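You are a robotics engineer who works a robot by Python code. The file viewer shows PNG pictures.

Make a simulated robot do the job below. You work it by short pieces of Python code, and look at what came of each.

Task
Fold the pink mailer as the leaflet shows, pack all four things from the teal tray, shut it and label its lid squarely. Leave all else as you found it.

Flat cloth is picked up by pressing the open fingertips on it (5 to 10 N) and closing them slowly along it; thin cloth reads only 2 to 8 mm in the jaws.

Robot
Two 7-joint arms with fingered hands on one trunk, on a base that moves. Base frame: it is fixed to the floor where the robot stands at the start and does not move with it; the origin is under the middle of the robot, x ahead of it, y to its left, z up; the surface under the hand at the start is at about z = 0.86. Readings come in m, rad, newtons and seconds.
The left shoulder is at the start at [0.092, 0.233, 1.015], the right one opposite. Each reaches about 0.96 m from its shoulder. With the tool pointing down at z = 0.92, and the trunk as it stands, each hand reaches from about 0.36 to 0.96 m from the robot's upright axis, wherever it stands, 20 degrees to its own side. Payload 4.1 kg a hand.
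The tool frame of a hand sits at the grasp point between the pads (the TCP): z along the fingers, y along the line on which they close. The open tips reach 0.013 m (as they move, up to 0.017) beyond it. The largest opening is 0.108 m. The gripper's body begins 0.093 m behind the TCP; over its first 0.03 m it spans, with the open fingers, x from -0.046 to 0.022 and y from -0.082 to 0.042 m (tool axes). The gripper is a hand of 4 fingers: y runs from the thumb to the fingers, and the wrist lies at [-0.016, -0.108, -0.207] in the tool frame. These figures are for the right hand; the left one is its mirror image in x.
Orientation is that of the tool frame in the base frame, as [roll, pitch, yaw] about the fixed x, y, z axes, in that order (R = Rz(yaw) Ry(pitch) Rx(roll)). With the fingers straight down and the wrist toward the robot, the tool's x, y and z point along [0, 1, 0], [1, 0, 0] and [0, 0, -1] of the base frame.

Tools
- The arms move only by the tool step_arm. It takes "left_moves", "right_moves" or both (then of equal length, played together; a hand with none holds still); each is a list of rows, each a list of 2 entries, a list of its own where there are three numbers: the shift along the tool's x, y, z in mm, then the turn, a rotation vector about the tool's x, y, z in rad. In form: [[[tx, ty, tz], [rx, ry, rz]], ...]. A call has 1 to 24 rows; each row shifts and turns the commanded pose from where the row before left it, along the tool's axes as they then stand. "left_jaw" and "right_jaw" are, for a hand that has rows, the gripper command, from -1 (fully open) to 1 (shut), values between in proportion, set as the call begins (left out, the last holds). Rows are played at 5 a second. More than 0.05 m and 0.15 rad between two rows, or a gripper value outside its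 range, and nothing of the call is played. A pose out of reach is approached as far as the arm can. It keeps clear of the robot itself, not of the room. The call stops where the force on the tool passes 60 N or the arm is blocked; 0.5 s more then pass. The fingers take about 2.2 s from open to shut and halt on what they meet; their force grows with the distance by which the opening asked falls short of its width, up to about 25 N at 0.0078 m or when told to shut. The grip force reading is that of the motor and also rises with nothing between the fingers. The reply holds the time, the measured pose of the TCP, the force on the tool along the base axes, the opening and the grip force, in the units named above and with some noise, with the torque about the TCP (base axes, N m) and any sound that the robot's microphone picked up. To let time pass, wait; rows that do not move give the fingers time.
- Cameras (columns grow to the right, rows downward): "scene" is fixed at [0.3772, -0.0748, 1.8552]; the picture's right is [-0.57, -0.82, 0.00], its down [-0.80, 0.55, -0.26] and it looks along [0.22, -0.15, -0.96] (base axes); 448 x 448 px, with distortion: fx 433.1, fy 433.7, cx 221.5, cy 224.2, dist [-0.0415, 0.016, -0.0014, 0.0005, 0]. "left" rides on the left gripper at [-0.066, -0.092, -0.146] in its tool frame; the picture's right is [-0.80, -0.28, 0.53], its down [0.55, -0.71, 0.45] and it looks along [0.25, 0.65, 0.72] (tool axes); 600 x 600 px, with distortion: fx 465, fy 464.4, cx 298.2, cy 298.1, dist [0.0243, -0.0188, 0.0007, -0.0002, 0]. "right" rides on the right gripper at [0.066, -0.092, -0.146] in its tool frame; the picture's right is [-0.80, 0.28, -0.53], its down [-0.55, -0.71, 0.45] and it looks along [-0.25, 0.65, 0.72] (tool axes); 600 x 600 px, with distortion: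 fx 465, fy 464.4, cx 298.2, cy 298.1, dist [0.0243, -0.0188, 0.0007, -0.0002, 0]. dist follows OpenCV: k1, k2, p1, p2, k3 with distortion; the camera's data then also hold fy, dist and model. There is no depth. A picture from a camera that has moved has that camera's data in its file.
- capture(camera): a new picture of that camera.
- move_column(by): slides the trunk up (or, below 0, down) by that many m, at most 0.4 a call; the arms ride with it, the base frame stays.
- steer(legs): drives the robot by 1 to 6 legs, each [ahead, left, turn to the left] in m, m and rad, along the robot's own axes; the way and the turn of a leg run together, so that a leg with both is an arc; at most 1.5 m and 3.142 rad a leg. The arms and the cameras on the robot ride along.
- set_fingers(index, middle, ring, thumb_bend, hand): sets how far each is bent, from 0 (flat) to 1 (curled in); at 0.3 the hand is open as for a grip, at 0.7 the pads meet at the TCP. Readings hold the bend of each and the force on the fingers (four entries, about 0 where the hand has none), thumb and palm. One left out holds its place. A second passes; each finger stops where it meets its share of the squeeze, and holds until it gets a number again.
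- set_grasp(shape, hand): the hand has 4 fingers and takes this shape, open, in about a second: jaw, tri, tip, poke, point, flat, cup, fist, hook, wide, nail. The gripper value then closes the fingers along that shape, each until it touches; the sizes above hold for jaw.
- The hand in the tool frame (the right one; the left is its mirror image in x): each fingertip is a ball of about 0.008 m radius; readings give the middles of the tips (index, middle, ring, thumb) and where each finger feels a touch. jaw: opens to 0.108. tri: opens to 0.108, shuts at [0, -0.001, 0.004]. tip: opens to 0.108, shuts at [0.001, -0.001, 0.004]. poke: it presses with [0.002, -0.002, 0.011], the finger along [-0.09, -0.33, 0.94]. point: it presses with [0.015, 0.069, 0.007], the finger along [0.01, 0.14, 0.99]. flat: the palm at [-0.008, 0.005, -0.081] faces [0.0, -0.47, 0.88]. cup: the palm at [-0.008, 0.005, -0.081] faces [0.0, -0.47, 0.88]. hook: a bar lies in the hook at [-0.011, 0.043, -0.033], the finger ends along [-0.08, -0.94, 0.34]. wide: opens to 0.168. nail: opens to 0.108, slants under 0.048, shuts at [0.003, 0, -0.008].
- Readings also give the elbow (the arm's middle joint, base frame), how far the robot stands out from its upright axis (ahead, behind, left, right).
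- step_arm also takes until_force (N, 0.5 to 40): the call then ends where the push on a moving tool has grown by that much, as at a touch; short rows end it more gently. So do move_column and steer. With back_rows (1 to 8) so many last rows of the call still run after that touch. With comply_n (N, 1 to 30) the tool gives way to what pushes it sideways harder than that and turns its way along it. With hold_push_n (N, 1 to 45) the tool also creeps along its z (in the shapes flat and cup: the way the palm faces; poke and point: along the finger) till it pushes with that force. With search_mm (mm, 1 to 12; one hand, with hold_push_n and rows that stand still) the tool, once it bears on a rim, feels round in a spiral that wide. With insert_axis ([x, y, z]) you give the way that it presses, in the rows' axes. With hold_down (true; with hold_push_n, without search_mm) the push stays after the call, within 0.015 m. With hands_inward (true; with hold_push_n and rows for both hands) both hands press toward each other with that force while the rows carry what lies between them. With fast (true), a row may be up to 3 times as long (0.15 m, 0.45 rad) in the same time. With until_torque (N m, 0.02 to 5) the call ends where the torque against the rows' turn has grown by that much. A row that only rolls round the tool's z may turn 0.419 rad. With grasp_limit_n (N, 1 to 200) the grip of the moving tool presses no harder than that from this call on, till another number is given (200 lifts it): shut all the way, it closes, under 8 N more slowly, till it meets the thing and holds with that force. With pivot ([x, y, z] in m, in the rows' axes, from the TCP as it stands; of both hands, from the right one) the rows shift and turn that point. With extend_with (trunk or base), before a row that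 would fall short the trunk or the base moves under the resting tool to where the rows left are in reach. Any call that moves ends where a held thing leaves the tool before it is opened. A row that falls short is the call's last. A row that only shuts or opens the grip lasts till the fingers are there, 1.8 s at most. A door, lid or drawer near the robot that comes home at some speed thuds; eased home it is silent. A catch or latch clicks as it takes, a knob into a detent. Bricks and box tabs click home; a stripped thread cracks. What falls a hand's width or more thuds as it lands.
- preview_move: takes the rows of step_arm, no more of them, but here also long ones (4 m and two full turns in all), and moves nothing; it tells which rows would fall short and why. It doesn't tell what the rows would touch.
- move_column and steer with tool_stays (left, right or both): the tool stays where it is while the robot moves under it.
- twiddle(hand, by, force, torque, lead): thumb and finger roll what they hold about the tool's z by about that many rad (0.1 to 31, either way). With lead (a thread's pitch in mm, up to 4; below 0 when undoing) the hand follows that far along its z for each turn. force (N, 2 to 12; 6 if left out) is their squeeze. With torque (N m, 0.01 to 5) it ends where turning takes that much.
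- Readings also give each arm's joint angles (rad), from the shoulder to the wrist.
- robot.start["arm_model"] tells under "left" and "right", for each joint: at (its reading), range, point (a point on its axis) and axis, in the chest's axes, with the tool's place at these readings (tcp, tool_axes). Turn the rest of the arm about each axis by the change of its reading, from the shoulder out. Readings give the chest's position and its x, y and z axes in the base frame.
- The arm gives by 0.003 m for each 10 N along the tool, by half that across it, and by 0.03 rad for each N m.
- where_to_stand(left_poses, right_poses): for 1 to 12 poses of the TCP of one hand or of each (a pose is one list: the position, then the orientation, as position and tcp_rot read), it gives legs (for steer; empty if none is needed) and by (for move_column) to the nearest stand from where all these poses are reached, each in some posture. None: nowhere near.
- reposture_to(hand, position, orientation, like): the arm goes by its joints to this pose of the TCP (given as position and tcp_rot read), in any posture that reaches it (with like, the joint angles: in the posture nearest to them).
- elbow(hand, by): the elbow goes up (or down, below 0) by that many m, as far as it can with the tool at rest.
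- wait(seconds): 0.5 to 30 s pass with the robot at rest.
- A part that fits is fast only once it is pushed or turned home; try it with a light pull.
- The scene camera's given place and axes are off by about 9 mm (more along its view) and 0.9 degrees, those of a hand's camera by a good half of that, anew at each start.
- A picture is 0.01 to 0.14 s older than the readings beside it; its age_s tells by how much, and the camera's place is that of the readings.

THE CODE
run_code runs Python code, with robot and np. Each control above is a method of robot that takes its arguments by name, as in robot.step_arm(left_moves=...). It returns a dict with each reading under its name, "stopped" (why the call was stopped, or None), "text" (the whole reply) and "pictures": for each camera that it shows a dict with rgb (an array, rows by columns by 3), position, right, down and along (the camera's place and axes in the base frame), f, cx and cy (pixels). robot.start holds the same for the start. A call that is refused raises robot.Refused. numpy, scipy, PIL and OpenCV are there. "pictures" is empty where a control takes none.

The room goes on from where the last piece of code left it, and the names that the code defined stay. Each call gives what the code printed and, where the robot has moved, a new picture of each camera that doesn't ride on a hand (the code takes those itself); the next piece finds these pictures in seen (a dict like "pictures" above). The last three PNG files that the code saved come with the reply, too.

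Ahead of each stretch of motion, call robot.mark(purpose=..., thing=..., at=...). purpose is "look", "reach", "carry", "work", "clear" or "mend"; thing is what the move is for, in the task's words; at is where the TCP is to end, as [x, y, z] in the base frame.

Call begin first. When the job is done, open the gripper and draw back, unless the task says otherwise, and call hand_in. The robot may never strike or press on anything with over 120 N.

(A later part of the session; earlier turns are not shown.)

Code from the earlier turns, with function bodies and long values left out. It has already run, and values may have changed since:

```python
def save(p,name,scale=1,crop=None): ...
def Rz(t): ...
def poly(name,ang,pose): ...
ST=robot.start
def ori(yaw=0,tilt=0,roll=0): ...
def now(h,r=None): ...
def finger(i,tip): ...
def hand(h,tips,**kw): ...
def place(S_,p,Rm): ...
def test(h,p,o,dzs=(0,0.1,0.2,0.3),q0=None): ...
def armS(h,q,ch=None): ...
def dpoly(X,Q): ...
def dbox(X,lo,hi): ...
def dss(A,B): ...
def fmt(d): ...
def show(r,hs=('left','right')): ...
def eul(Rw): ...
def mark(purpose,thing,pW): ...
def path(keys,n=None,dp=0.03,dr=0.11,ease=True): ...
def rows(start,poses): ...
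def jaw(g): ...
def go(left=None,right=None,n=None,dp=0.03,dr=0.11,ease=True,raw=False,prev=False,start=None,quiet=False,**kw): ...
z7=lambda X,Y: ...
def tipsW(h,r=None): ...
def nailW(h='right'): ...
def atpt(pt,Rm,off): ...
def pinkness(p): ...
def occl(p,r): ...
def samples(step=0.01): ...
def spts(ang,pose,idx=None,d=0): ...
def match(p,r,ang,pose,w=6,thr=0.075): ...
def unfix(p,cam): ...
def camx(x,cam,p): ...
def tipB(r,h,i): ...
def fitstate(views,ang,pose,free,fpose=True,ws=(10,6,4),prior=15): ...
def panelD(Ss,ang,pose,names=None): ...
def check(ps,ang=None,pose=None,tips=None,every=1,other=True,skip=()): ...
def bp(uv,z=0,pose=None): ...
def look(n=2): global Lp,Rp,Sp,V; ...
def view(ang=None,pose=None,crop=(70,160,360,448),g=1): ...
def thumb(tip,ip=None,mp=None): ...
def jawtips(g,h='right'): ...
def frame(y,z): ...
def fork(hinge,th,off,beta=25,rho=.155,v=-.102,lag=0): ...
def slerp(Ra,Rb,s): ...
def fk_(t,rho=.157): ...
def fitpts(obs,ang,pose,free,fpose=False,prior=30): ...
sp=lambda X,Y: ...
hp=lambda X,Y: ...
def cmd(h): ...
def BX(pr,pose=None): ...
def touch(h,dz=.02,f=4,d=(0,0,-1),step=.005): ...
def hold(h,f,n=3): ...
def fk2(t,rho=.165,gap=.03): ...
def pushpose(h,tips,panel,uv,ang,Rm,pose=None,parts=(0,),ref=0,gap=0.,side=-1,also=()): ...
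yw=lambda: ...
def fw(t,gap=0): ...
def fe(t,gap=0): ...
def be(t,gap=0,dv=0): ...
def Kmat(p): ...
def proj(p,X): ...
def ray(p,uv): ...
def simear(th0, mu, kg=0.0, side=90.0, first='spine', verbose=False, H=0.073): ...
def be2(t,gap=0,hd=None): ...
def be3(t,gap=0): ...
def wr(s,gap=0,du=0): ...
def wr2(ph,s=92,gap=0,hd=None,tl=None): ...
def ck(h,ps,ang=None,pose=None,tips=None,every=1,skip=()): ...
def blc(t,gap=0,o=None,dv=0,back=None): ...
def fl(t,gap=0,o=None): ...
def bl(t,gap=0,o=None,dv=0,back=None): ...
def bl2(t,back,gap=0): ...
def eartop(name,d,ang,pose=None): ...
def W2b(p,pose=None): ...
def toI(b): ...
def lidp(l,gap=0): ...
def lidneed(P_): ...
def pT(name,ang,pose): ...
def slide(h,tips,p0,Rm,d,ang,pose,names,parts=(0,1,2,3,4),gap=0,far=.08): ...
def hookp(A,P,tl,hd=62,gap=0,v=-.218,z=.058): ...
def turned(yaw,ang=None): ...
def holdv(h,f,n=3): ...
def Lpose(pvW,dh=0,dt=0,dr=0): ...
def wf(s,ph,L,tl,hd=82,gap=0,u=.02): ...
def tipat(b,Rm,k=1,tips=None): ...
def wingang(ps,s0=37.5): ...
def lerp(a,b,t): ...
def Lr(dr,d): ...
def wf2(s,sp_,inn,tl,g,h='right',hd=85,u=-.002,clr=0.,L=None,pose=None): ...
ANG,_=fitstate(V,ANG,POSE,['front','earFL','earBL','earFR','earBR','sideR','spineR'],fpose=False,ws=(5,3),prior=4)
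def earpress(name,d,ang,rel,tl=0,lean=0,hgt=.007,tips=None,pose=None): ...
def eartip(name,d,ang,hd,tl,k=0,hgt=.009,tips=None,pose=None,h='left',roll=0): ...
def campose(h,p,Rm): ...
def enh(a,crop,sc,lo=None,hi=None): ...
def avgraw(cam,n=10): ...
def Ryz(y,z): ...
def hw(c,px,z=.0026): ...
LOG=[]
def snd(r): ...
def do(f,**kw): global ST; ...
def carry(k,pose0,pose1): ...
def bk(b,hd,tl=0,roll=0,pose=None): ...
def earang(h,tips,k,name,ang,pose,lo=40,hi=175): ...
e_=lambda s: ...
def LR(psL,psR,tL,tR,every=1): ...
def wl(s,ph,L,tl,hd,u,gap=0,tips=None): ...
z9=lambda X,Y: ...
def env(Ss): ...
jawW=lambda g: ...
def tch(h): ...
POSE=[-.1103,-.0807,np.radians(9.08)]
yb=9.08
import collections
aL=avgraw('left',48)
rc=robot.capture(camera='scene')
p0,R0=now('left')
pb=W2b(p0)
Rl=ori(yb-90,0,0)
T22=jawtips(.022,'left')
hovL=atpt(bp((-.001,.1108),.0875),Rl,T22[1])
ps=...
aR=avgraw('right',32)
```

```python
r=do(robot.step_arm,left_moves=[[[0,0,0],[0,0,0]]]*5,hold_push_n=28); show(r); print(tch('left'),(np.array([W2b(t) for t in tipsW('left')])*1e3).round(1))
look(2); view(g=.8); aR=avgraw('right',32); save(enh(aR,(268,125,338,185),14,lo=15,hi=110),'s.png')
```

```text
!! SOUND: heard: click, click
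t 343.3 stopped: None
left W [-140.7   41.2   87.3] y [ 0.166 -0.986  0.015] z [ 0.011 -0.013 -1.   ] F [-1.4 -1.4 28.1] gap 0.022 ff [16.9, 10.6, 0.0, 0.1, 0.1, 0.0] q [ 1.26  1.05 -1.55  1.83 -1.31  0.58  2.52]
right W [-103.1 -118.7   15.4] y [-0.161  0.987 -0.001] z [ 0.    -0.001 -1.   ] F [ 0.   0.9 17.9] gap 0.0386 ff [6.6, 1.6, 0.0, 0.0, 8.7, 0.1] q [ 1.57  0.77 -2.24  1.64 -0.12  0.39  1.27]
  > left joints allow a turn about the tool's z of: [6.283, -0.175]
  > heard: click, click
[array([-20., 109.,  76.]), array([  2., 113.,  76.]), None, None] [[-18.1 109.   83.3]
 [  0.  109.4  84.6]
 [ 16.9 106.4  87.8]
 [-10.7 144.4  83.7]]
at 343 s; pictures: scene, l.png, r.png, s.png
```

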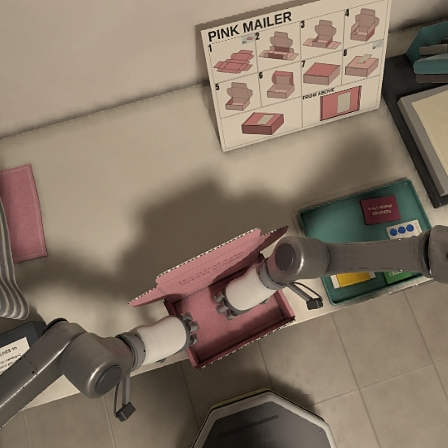

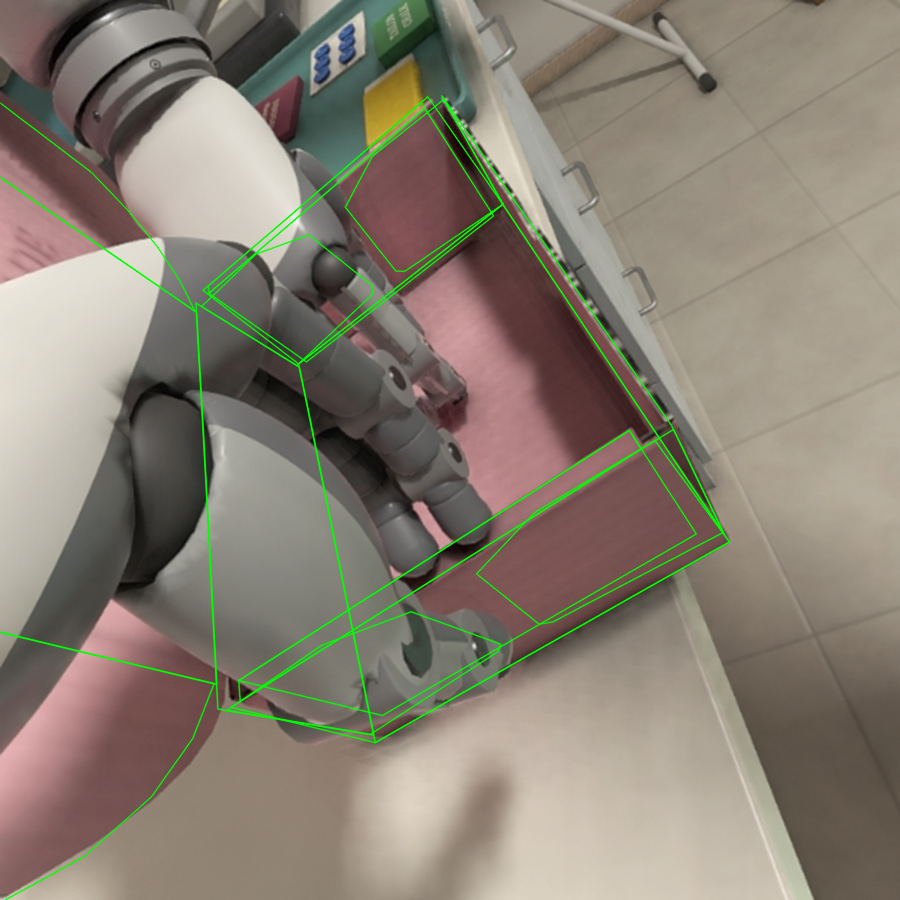

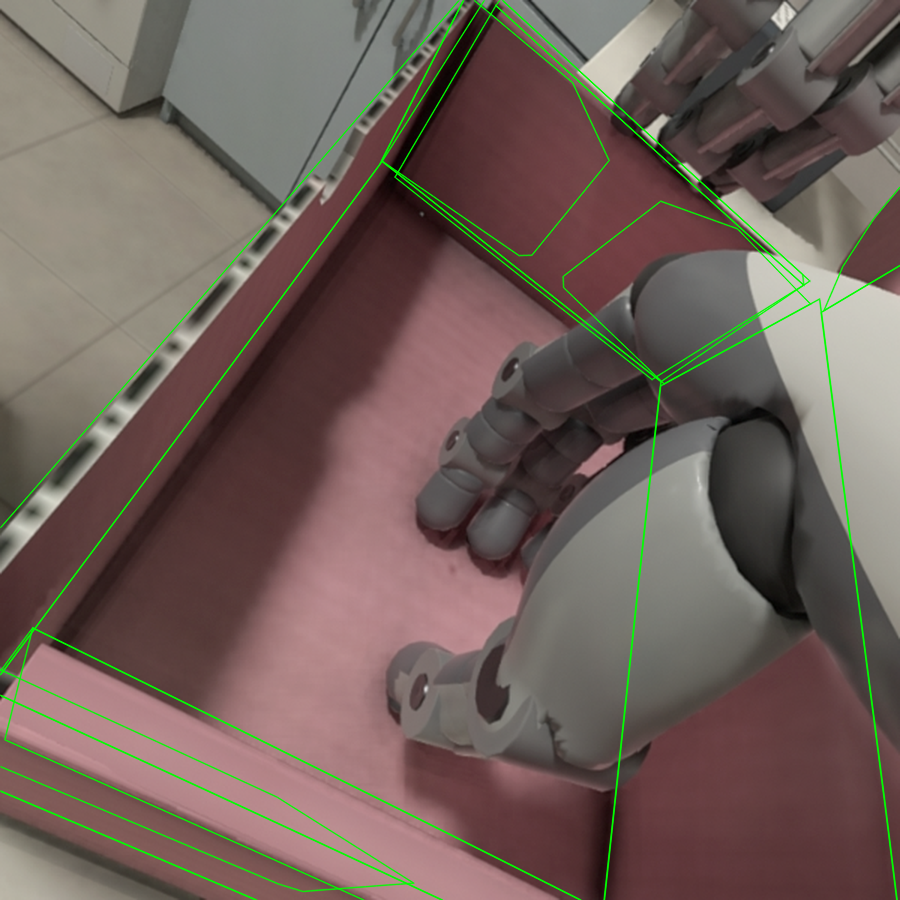

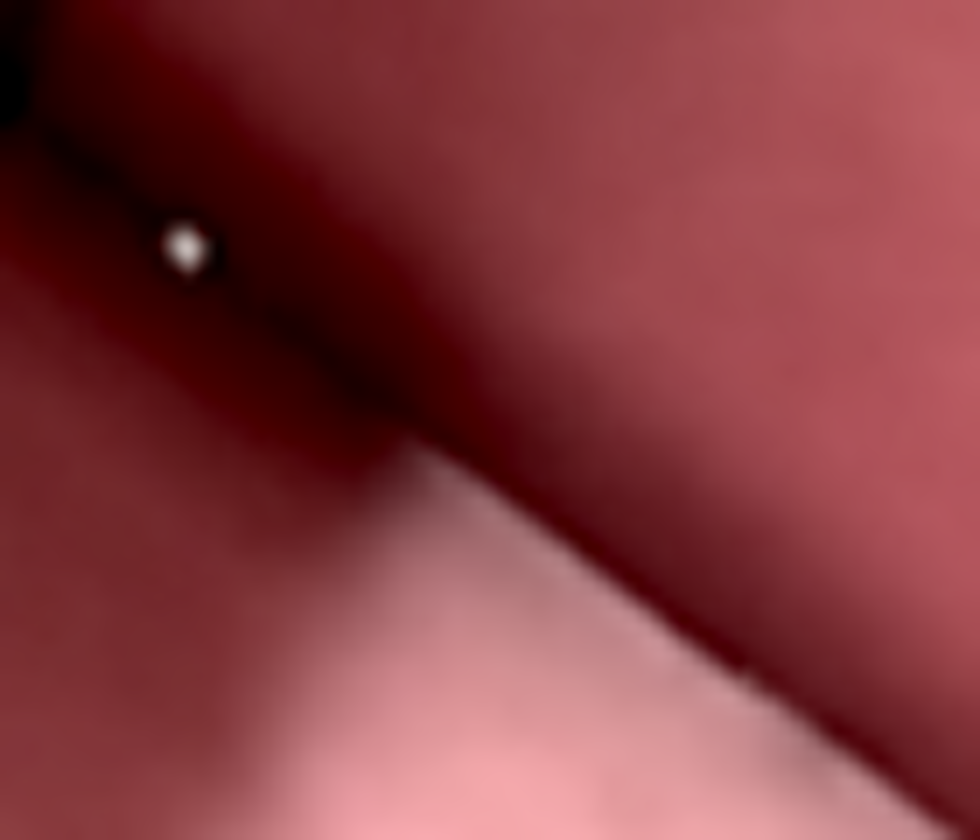

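```python
Rr=ori(yb+90,0,0); T4=jawtips(.04); c0=cmd('right'); print(W2b(c0[0])*1e3)
hovR=atpt(bp((.004,-.1105),.091),Rr,T4[1]); print(W2b(hovR[0])*1e3)
ps=path([c0,(bp((-.001,-.041),.05),Rr),(bp((-.002,-.052),.092),Rr),(bp((-.004,-.09),.106),Rr),(bp((-.005,-.128),.103),Rr),hovR],11); ck('right',ps,ANG,POSE,T4)
pl,Rl=now('left'); psL=[(pl+[0,0,.0075*min(1,(k+1)/3)],Rl) for k in range(11)]
mark('reach','pink mailer (top of the right wall)',hovR[0])
r=go(left=psL,right=ps,raw=True,start={'right':c0}); print((np.array([W2b(t) for t in tipsW('right')])*1e3).round(1))
look(2); view(g=.8); aL=avgraw('left',24); save(enh(aL,(150,20,350,220),4.5),'s.png')
```

```text
[  1.1233 -38.8109   9.3139]
[  -6.  -138.5   95. ]
0 [-104 -119   20] e0 m0.34 table 8 [idx:base 6] [mid:base 6] [rng:base 10] [thb:base 7] LR 67
1 [-104 -120   33] e0 m0.35 table 21 LR 62
2 [-105 -121   49] e0 m0.35 table 37 LR 57
3 [-105 -124   69] e0 m0.36  LR 54
4 [-104 -130   88] e0 m0.37  LR 58
5 [-103 -142   99] e0 m0.38  LR 71
6 [-101 -163  105] e0 m0.39  LR 92
7 [ -99 -181  106] e0 m0.41  LR 111
8 [ -96 -198  104] e0 m0.44  LR 127
9 [ -95 -210  102] e0 m0.46  LR 139
10 [ -94 -218   95] e0 m0.49  [idx:spineR 8] [idx:innerR 8] [mid:spineR 8] [mid:innerR 8] LR 146
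t 346.8 stopped: None
left W [-140.6   44.5   88.3] y [ 0.164 -0.986  0.009] z [ 0.014 -0.006 -1.   ] F [-1.5  1.3 16.5] gap 0.0225 ff [0.0, 16.4, 0.0, 0.1, 0.0, 0.1] q [ 1.27  1.06 -1.56  1.84 -1.32  0.58  2.54]
right W [ -94.5 -217.7   93.2] y [-0.153  0.988 -0.003] z [ 0.002 -0.002 -1.   ] F [-0.3  0.   0.7] gap 0.0405 ff [0.0, 0.0, 0.0, 0.1, 0.0, 0.0] q [ 1.69  1.04 -2.28  1.72 -0.21  0.58  1.28]
  > left joints allow a turn about the tool's z of: [6.283, -0.175]
  > right joints allow a turn about the tool's z of: [2.967, -6.283]
[[ -14.1 -110.9   89.4]
 [   4.8 -110.2   89.4]
 [  21.3 -109.4   93.2]
 [  -3.9 -165.9   90.2]]
at 347 s; pictures: scene, l.png, r.png, s.png
```

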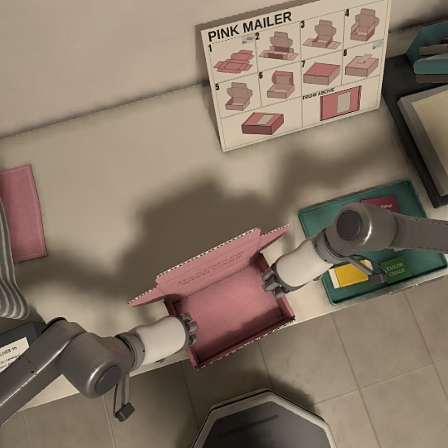

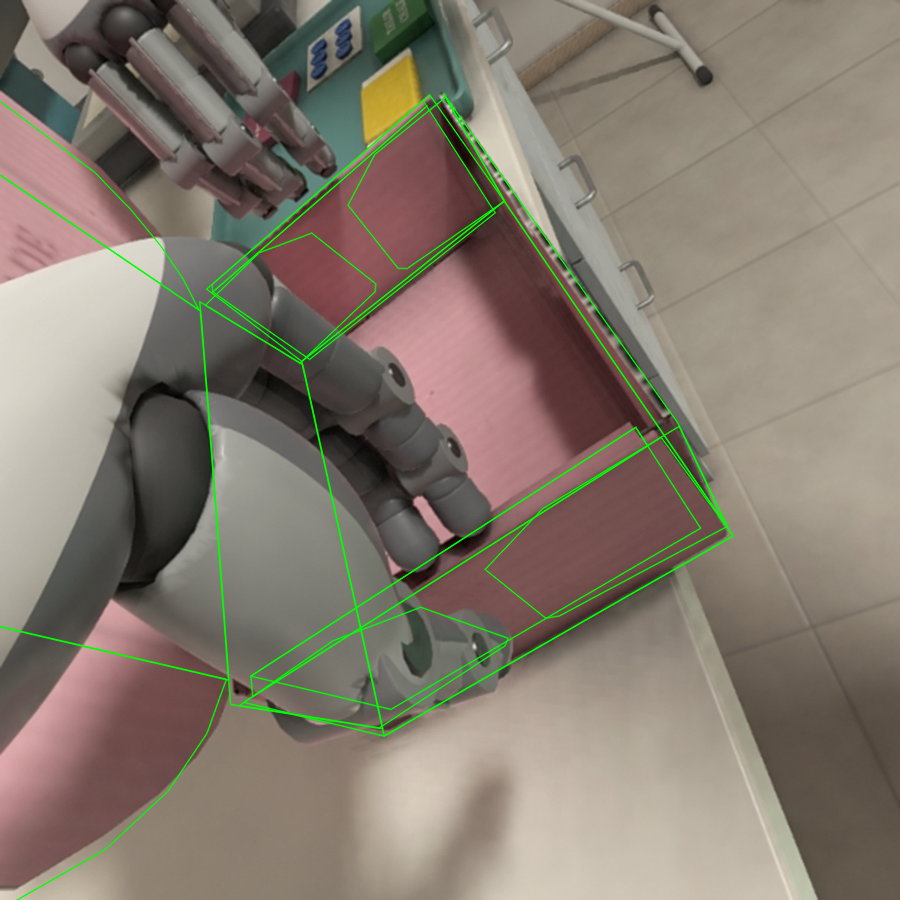

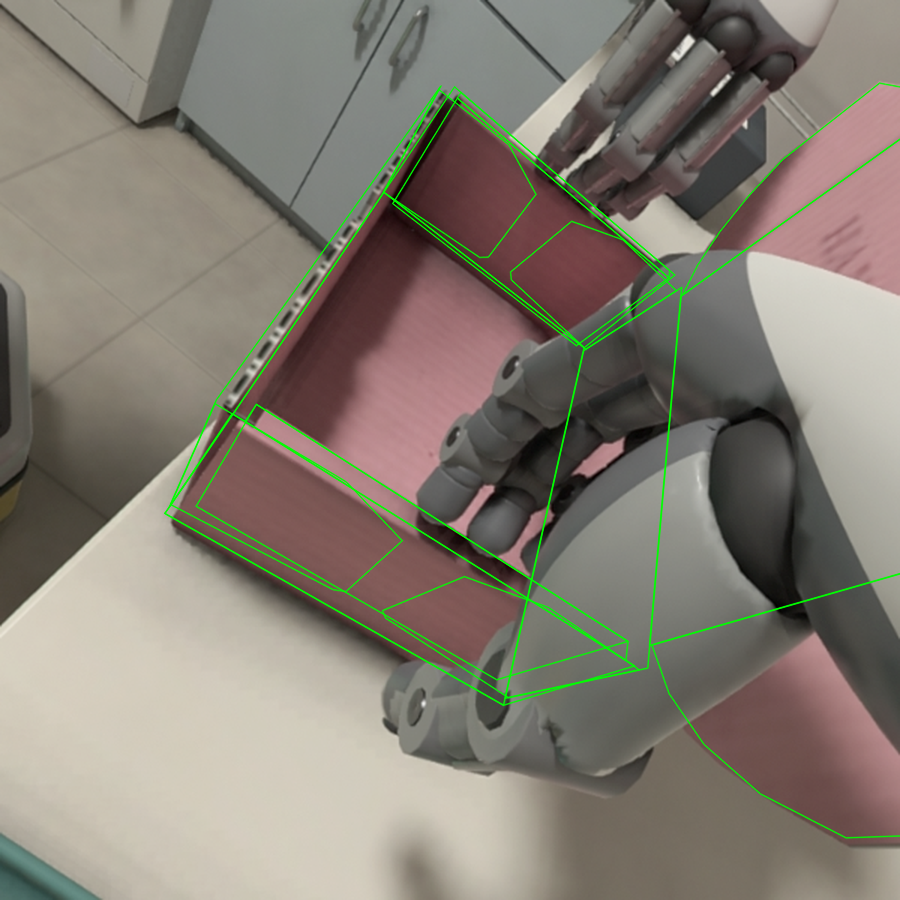

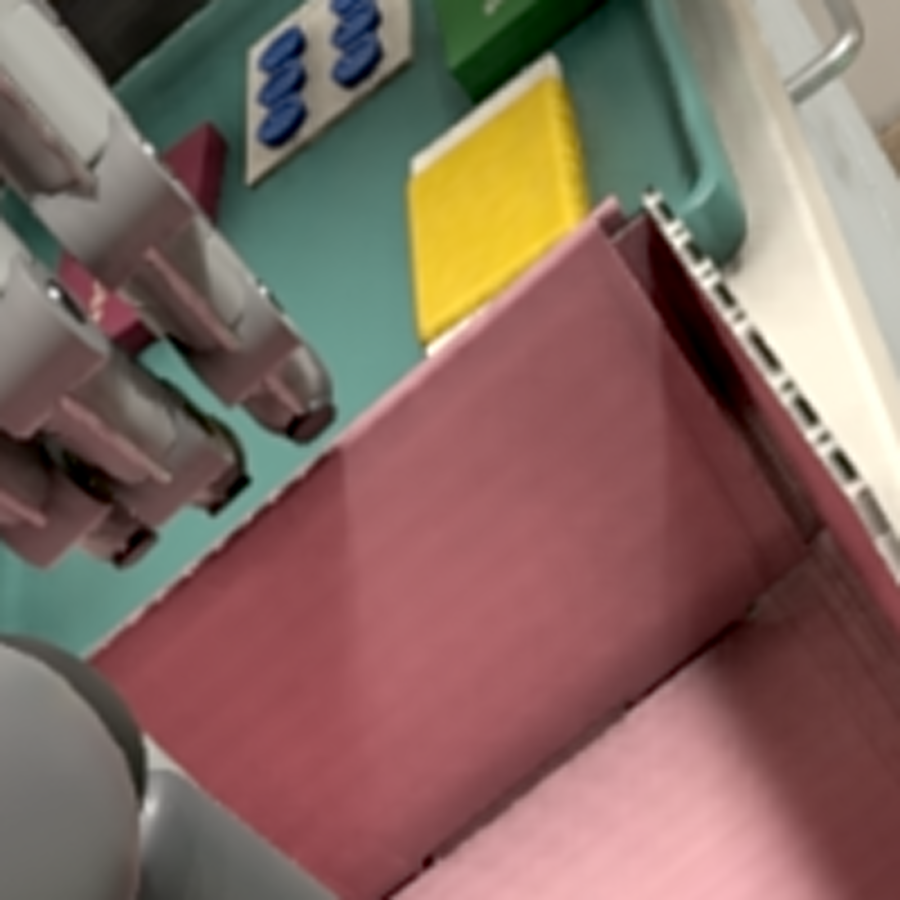

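```python
p0,R0=now('right'); d=Rz(POSE[2])@[0,-.0008,-.003]
mark('work','pink mailer (press the top of the right wall down)',p0+[0,0,-.006])
r=go(right=[(p0+d,R0)]*6,raw=True,hold_push_n=28); show(r,('left',)); print(tch('right'),(np.array([W2b(t) for t in tipsW('right')])*1e3).round(1))
look(2); view(g=.8); aL=avgraw('left',24); save(enh(aL,(150,20,350,220),4.5),'s.png')
```

```text
t 348.5 stopped: None
right W [ -94.7 -218.1   88.7] y [-0.157  0.987  0.025] z [-0.002  0.025 -1.   ] F [-3.1 -0.5 30. ] gap 0.0399 ff [20.3, 8.7, 0.1, 0.0, 0.0, 0.0] q [ 1.65  1.03 -2.25  1.69 -0.19  0.6   1.25]
  > right joints allow a turn about the tool's z of: [2.967, -6.283]
t 348.5 stopped: None
left W [-140.8   44.8   88.3] y [ 0.166 -0.986  0.008] z [ 0.013 -0.005 -1.   ] F [ 1.4  1.5 15.2] gap 0.0232 ff [0.9, 15.0, 0.0, 0.0, 0.0, 0.0] q [ 1.26  1.05 -1.56  1.83 -1.32  0.58  2.53]
  > right joints allow a turn about the tool's z of: [2.967, -6.283]
[array([ -17., -111.,   77.]), array([   7., -114.,   78.]), None, None] [[ -14.4 -111.1   85.6]
 [   3.7 -112.2   86. ]
 [  21.  -109.7   89.5]
 [  -4.1 -166.1   84.9]]
at 348 s; pictures: scene, l.png, r.png, s.png
```

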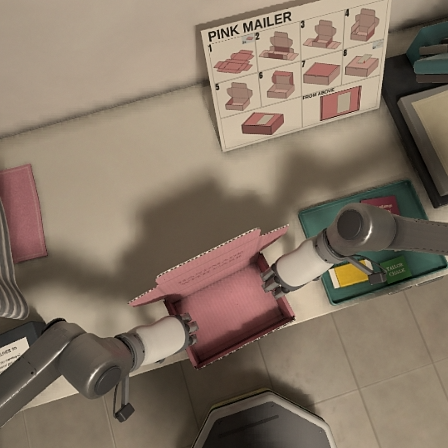

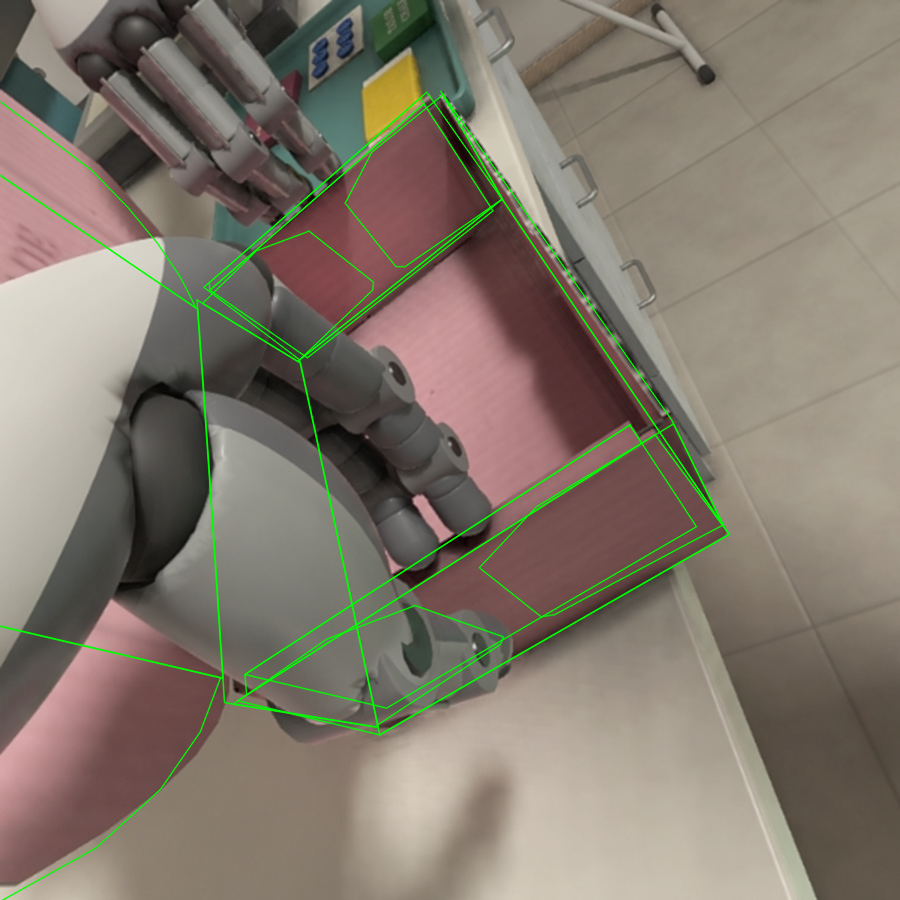

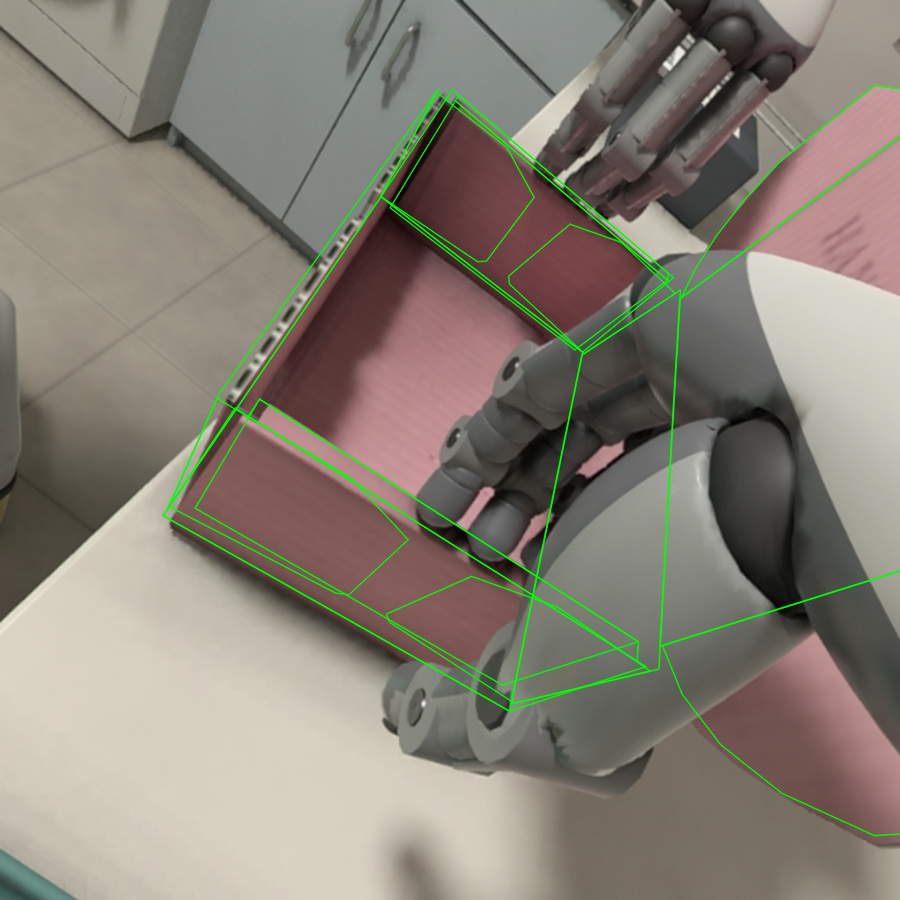

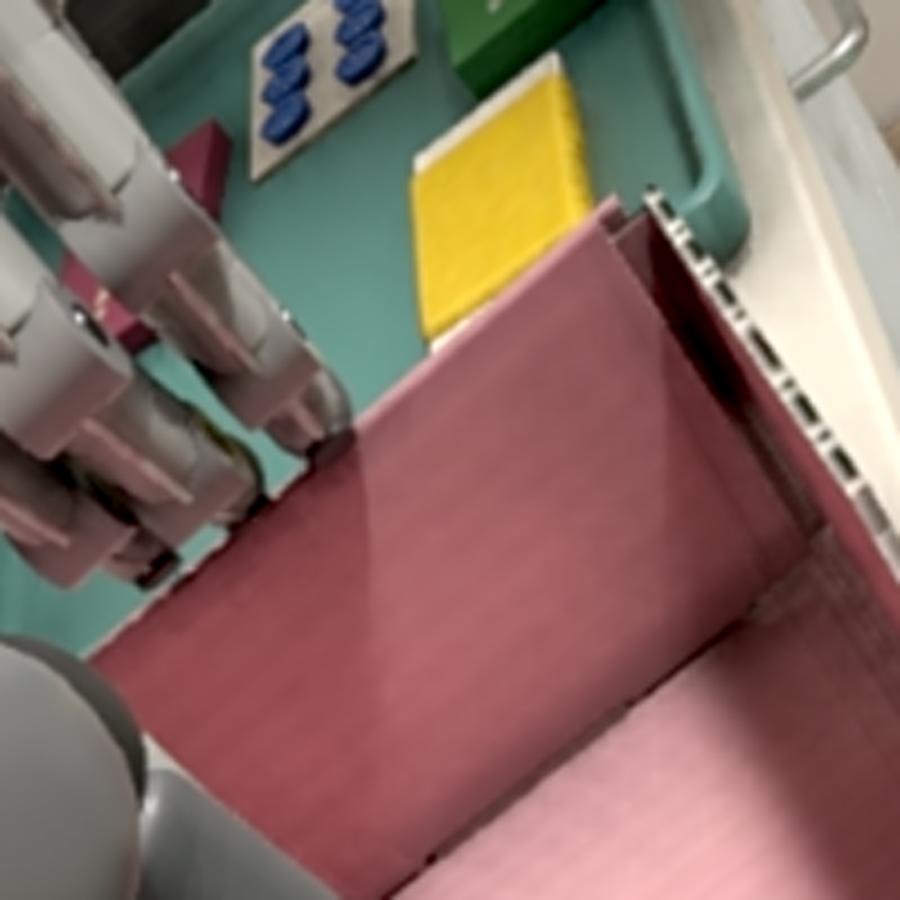

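```python
aR=avgraw('right',24); save(enh(aR,(140,250,360,400),4.4),'r.png')
aL=avgraw('left',24); save(enh(aL,(240,260,460,410),4.4),'l.png')
```

```text
at 348 s; pictures: r.png, l.png
```

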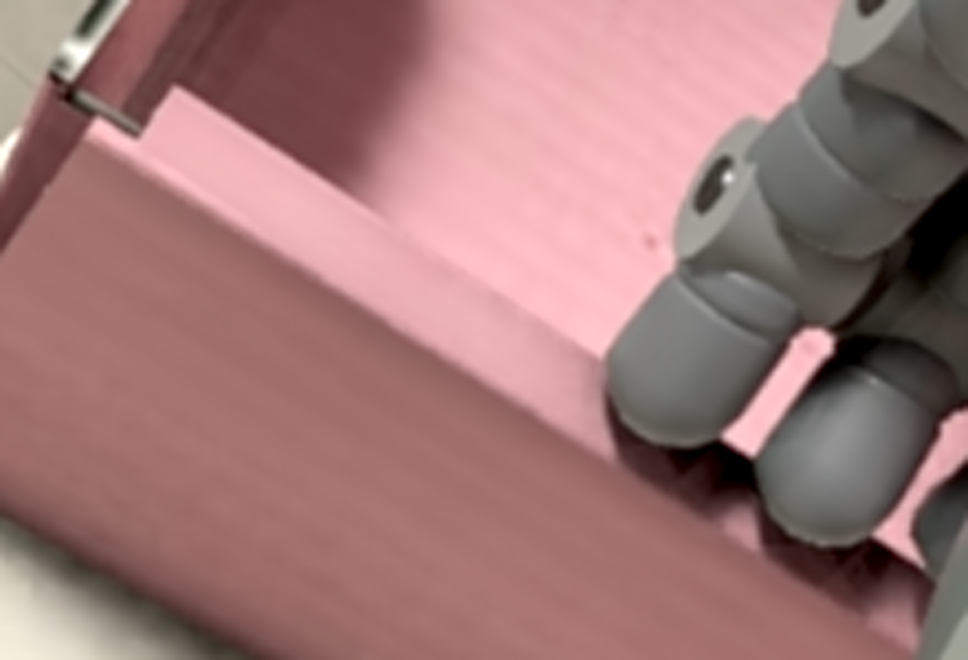

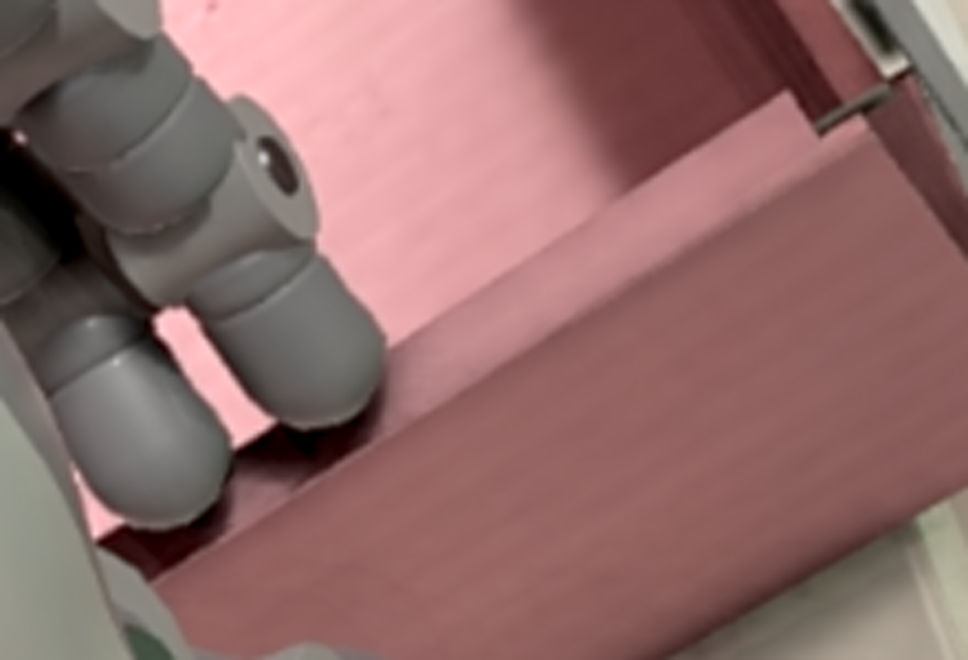

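```python
aL=avgraw('left',64); save(enh(aL,(275,135,335,190),16,lo=15,hi=140),'l.png'); save(enh(aL,(220,180,280,235),16,lo=15,hi=170),'r.png')
aR=avgraw('right',64); save(enh(aR,(255,130,375,235),8,lo=15,hi=140),'s.png')
```

```text
at 348 s; pictures: l.png, r.png, s.png
```

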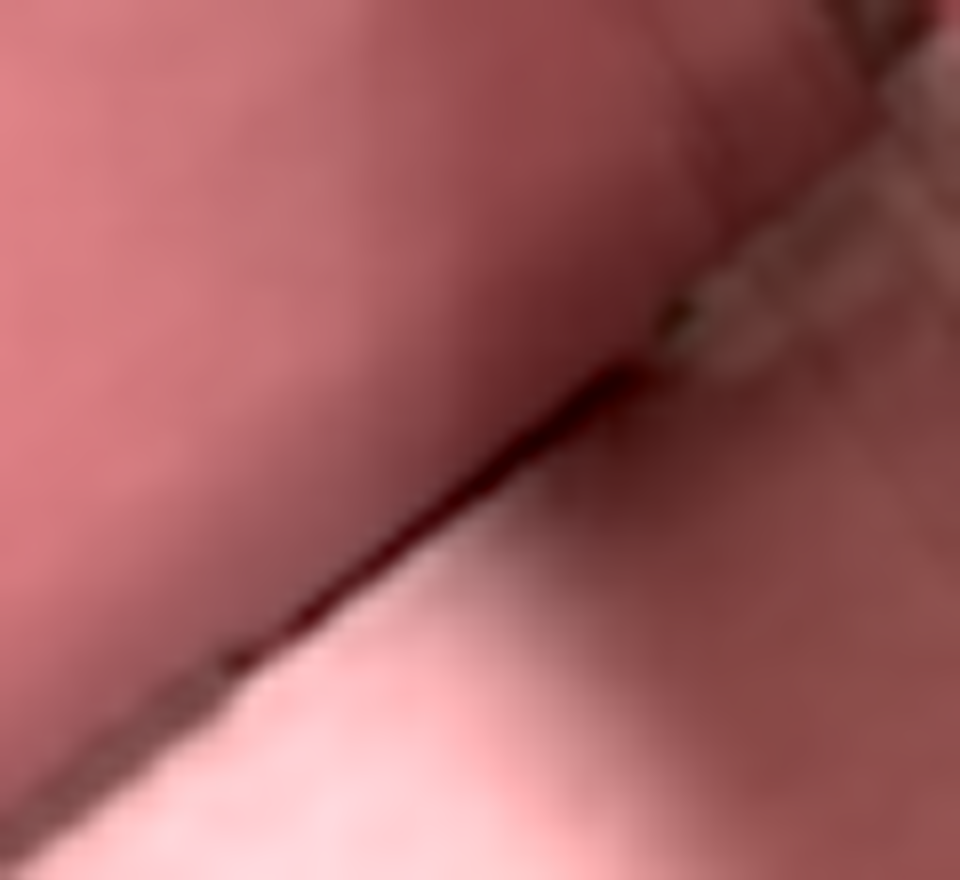

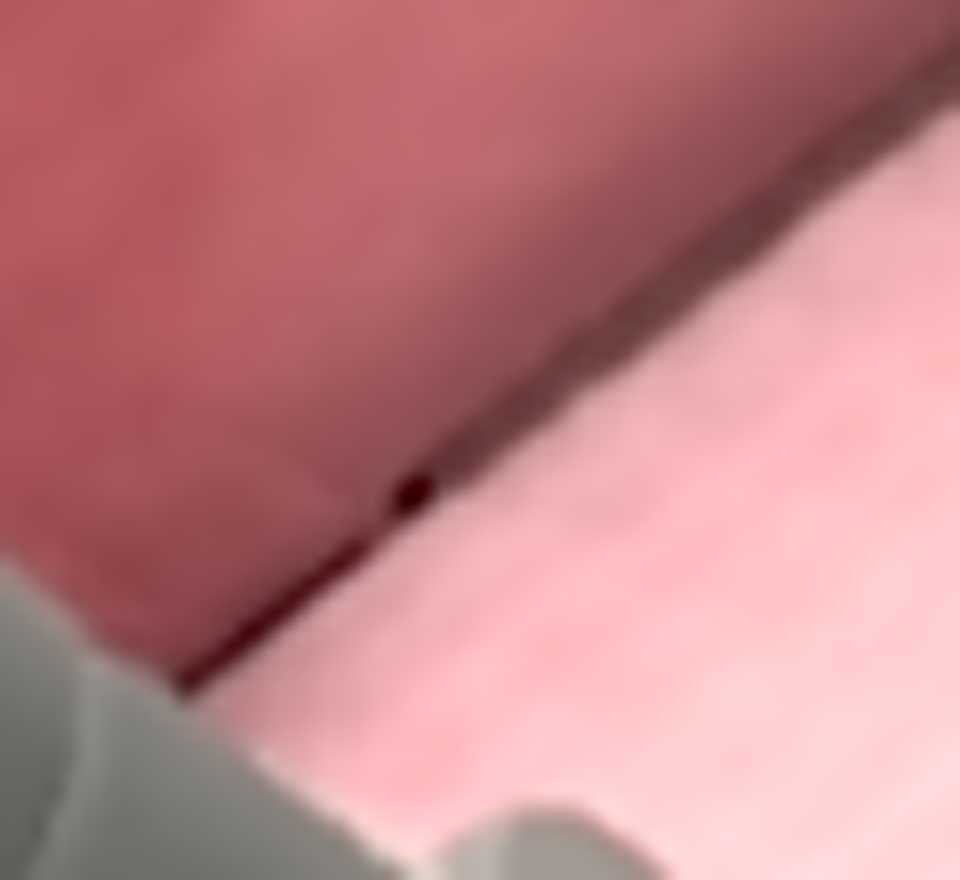

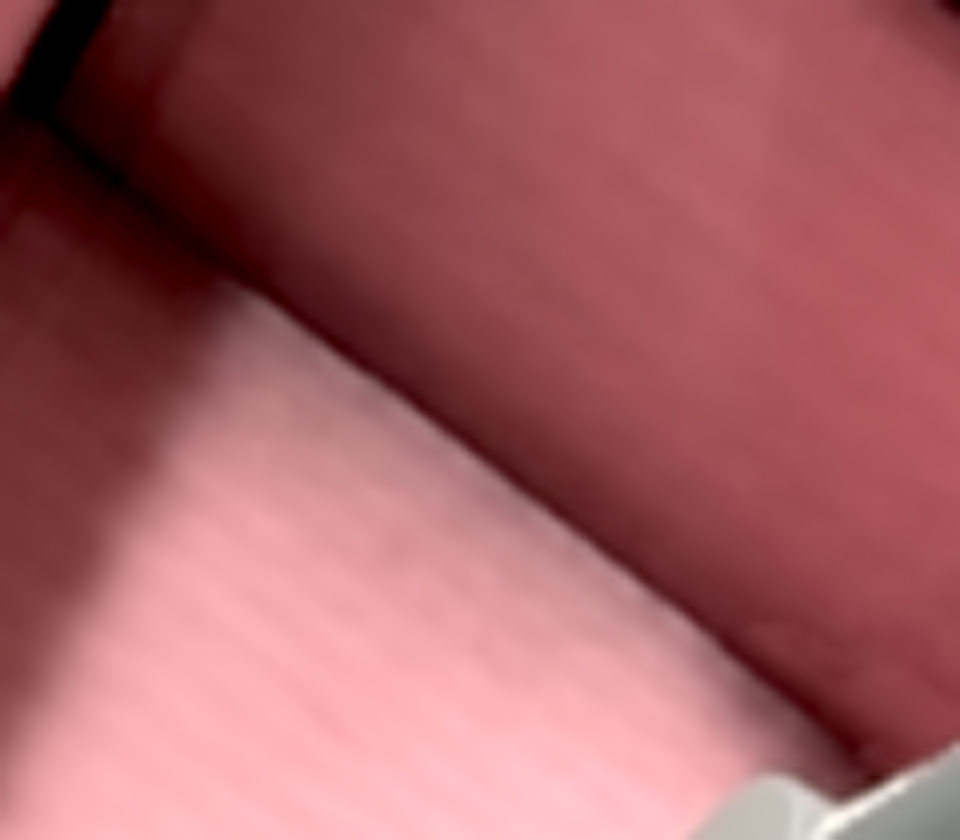

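```python
p0,R0=now('right'); d=Rz(POSE[2])@[0,.001,0]
r=go(right=[(p0+d*min(k+1,3),R0) for k in range(5)],raw=True,hold_push_n=40); show(r,('left',)); print(tch('right'),(np.array([W2b(t) for t in tipsW('right')])*1e3).round(1))
aL=avgraw('left',32); save(enh(aL,(150,20,350,220),4.5),'s.png')
```

```text
t 350.0 stopped: None
right W [ -95.4 -215.1   87.9] y [-0.155  0.987  0.032] z [-0.002  0.032 -0.999] F [-3.5 -7.8 39.6] gap 0.0399 ff [25.8, 13.8, 0.0, 0.1, 0.0, 0.1] q [ 1.64  1.03 -2.24  1.69 -0.19  0.6   1.24]
  > right joints allow a turn about the tool's z of: [2.967, -6.283]
t 350.0 stopped: None
left W [-140.7   44.5   88.5] y [ 0.167 -0.986  0.008] z [ 0.015 -0.005 -1.   ] F [ 2.4  0.8 14.2] gap 0.0216 ff [1.6, 14.1, 0.0, 0.0, 0.0, 0.0] q [ 1.26  1.05 -1.56  1.83 -1.32  0.58  2.53]
  > right joints allow a turn about the tool's z of: [2.967, -6.283]
[array([ -17., -108.,   77.]), array([   7., -112.,   78.]), None, None] [[ -15.7 -108.8   85.1]
 [   3.7 -109.9   85.3]
 [  20.8 -106.6   88.9]
 [  -4.4 -163.    83.9]]
at 350 s; pictures: scene, s.png
```

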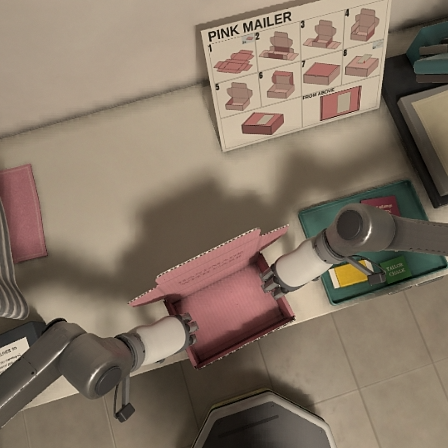

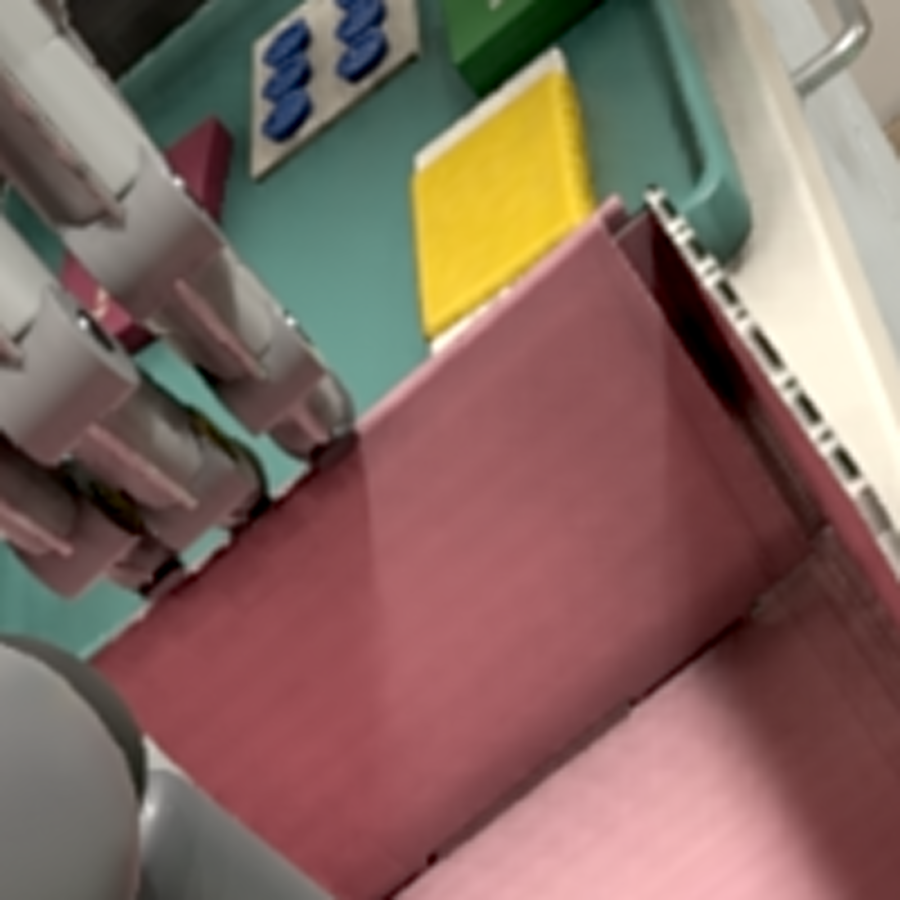

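```python
T6=jawtips(.006,'left'); ANG.update(front=86.5,back=86.5,lid=2)
for tl in (18,24,30,36):
    Rm=ori(yb-88,tl,0); z=.0155-min((Rm@t)[2] for t in T6)
    k=slide('left',T6,bp((-.008,-.09),z),Rm,Rz(POSE[2])@[0,-1,0],ANG,POSE,['innerR'],far=.05)
    Ss=place(hand('left',T6)[0],*k); d=dpoly(Ss[:,:3],poly('innerR',ANG,POSE))-Ss[:,3]
    print(tl,(W2b(k[0])*1e3).round(1),'contact z',Ss[d.argmin(),2].round(3)); ck('left',[k],ANG,POSE,T6)
```

```text
18 [ -8.  -70.5  21.8] contact z 0.071
0 [-107 -152   22] e0 m0.59 table 8 [idx:innerR 7] [idx:spineR 8] [mid:innerR 1] [mid:spineR 1] [rng:innerR 6] [rng:spineR 6] [thb:base 6] [arm:dustL -19] [arm:lid -13] LR -8
24 [ -8.  -76.   22.7] contact z 0.075
0 [-106 -157   23] e0 m0.80 table 8 [idx:innerR 6] [idx:spineR 7] [mid:innerR 1] [mid:spineR 1] [rng:innerR 5] [rng:spineR 6] [thb:base 6] [arm:dustL -9] [arm:sideL -1] LR -7
30 [ -8.  -79.   23.6] contact z 0.049
0 [-106 -160   24] e0 m0.95 table 7 [idx:innerR 5] [idx:spineR 9] [mid:innerR 1] [mid:spineR 3] [rng:innerR 5] [rng:spineR 8] [thb:base 5] [arm:sideL -17] [arm:spineL -17] LR -5
36 [ -8.  -81.5  24.4] contact z 0.052
0 [-105 -162   24] e0 m0.90 table 7 [idx:innerR 5] [idx:earFR 9] [mid:innerR 1] [mid:spineR 5] [rng:innerR 6] [rng:earBR 10] [thb:base 5] [body:front -1] [body:innerL 6] [arm:sideL -20] [arm:spineL -20] LR -3
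at 350 s; pictures: none, as the robot has not moved
```

```python
T6=jawtips(.010,'left')
for hd,tl,ro in ((0,5,-25),(0,12,-30),(-20,10,-28),(-35,15,-25),(-45,18,-20),(-20,15,-36)):
    Rm=ori(yb+hd,tl,ro); z=.018-min((Rm@t)[2] for t in T6); u=-.008-(Rz(-POSE[2])@Rm@T6[0])[0]
    k=slide('left',T6,bp((u,-.09),z),Rm,Rz(POSE[2])@[0,-1,0],ANG,POSE,['innerR'],far=.05)
    Ss=place(hand('left',T6)[0],*k); d=dpoly(Ss[:,:3],poly('innerR',ANG,POSE))-Ss[:,3]
    print(hd,tl,ro,(W2b(k[0])*1e3).round(1),'contact z',Ss[d.argmin(),2].round(3)); ck('left',[k],ANG,POSE,T6)
```

```text
0 5 -25 [-21.3 -92.   28.8] contact z 0.03
0 [-117 -175   29] e51 m0.02 table 10 [idx:innerR 1] [idx:earFR 5] [mid:base 12] [rng:base 8] [thb:innerR 8] LR -0
0 12 -30 [-21.5 -93.   29.7] contact z 0.033
0 [-117 -176   30] e78 m0.02 table 10 [idx:innerR 1] [idx:earFR 5] [rng:base 8] [thb:innerR 6] [thb:front 7] LR 5
-20 10 -28 [-17.7 -88.5  29.2] contact z 0.032
0 [-114 -171   29] e22 m0.02 table 10 [idx:innerR 1] [idx:earFR 5] [rng:base 8] LR -0
-35 15 -25 [-14.3 -86.   26.8] contact z 0.049
0 [-111 -168   27] e17 m0.02 table 10 [idx:innerR 1] [idx:earFR 5] [rng:base 8] [thb:base 11] LR -4
-45 18 -20 [-11.7 -82.5  24.4] contact z 0.048
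0 [-109 -164   24] e6 m0.02 table 10 [idx:innerR 1] [idx:spineR 6] [mid:innerR 10] [mid:base 11] [rng:base 9] [thb:base 8] LR -6
-20 15 -36 [-18.2 -89.5  31.7] contact z 0.037
0 [-114 -172   32] e7 m0.02 table 10 [idx:innerR 1] [idx:earFR 5] [rng:base 8] [arm:sideL 8] [arm:front 10] LR 7
at 350 s; pictures: none, as the robot has not moved
```

```python
p0,R0=now('right'); c0=(p0-[0,0,.016]+Rz(POSE[2])@[.0006,.0013,0],ori(yb+90,0,0))
Rr=ori(yb+90,0,0); gR=(bp((-.008,-.1125),.030),ori(yb+90,3,0))
keys=[c0,(p0+[0,0,.004],Rr),(bp((-.007,-.126),.095),Rr),(bp((-.008,-.1145),.078),Rr),gR]
ps=path(keys,10); ck('right',ps,ANG,POSE,jawtips(.04))
for z in (.03,.025,.02):
    for tl in (3,-8): ck('right',[(bp((-.008,-.1125),z),ori(yb+90,tl,0))],ANG,POSE,jawtips(.007))
```

```text
0 [ -95 -215   80] e0 m0.33  [idx:spineR -4] [idx:innerR -4] [mid:spineR -4] [mid:innerR -4] [rng:innerR -2] [rng:spineR -2] LR 145
1 [ -95 -215   89] e0 m0.35  [idx:innerR 2] [idx:spineR 2] [mid:innerR 2] [mid:spineR 2] [rng:innerR 6] [rng:spineR 6] LR 145
2 [ -96 -211   94] e0 m0.38  [idx:innerR 9] [idx:spineR 9] [mid:innerR 9] [mid:spineR 9] LR 141
3 [ -99 -201   92] e0 m0.40  LR 131
4 [-100 -195   79] e0 m0.43  LR 125
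5 [-100 -194   68] e0 m0.46  LR 125
6 [-100 -194   57] e0 m0.49  LR 127
7 [-100 -193   46] e0 m0.52 table 34 LR 129
8 [-100 -193   37] e0 m0.55 table 25 LR 132
9 [-100 -193   30] e0 m0.58 table 18 LR 135
0 [-100 -193   30] e0 m0.39 table 18 [idx:innerR 1] [idx:earFR 5] [mid:innerR 1] [mid:earBR 7] [rng:innerR 1] [rng:earBR 5] [thb:sideR -1] [thb:earFR 2] LR 144
0 [-100 -193   30] e0 m0.23 table 16 [idx:innerR 0] [idx:earFR 4] [mid:innerR 0] [mid:earBR 6] [rng:innerR 1] [rng:earBR 5] [thb:sideR -1] [thb:spineR 1] LR 131
0 [-100 -193   25] e0 m0.39 table 13 [idx:innerR 1] [idx:earFR 5] [mid:innerR 1] [mid:earBR 7] [rng:innerR 1] [rng:earBR 5] [thb:sideR -1] [thb:earFR 2] LR 146
0 [-100 -193   25] e0 m0.23 table 11 [idx:innerR 0] [idx:earFR 4] [mid:innerR 0] [mid:earBR 6] [rng:innerR 1] [rng:earBR 5] [thb:sideR -1] [thb:spineR 0] LR 131
0 [-100 -193   20] e0 m0.40 table 8 [idx:innerR 1] [idx:earFR 5] [mid:innerR 1] [mid:earBR 6] [rng:innerR 1] [rng:earBR 5] [thb:sideR -1] [thb:earFR 2] LR 147
0 [-100 -193   20] e0 m0.24 table 6 [idx:innerR 0] [idx:earFR 4] [mid:innerR 0] [mid:base 4] [rng:innerR 1] [rng:earBR 5] [thb:sideR -1] [thb:spineR -0] LR 131
at 350 s; pictures: none, as the robot has not moved
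```

```python
mark('mend','pink mailer (seat the right tabs: squeeze the wall low down)',gR[0])
p0,R0=now('right'); Rb=Rz(POSE[2])
r=go(right=[(p0+[0,0,.014],R0),(p0+[0,0,.025],R0),(p0+Rb@[0,.002,.031],R0)],raw=True)
ps=path([now('right'),(bp((-.007,-.122),.094),Rr),(bp((-.008,-.1140),.076),Rr),gR],7)
r=go(right=ps+[gR]*0,raw=True,quiet=True)
r=go(right=[gR]*6,raw=True,right_jaw=1,grasp_limit_n=200,start={'right':gR}); print(tch('right'),(np.array([W2b(t) for t in tipsW('right')])*1e3).round(1))
aL=avgraw('left',40); save(enh(aL,(275,135,335,190),16,lo=15,hi=140),'l.png'); save(enh(aL,(150,20,350,220),4.5),'s.png')
```

```text
t 351.1 stopped: None
right W [ -93.8 -213.6  102.2] y [-0.154  0.988 -0.002] z [ 0.002 -0.001 -1.   ] F [0.8 0.7 0. ] gap 0.0416 ff [0.0, 0.1, 0.1, 0.0, 0.0, 0.1] q [ 1.7   1.03 -2.28  1.72 -0.21  0.59  1.3 ]
  > right joints allow a turn about the tool's z of: [2.967, -6.283]
t 355.9 stopped: stopped in row 1 (right hand): the held thing left the tool; the commanded pose is now the measured one
right W [ -98.8 -188.9   89.1] y [-0.154  0.988  0.022] z [-0.004  0.021 -1.   ] F [-0.   0.7  1.6] gap 0.0009 ff [0.1, 0.0, 0.1, 0.1, 0.1, 0.1] q [ 1.66  1.   -2.24  1.73 -0.2   0.54  1.3 ]
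  > right joints allow a turn about the tool's z of: [2.967, -6.283]
  > stops so far: 1, the hardest at 65 N
  > stopped in row 1 (right hand): the held thing left the tool; the commanded pose is now the measured one
[] [[ -13.9  -90.6   85. ]
 [   3.5 -110.5   87. ]
 [  21.7 -102.1   88.5]
 [ -10.1 -102.3   90.3]]
at 356 s; hardest force stop 65 N; pictures: scene, l.png, s.png
```

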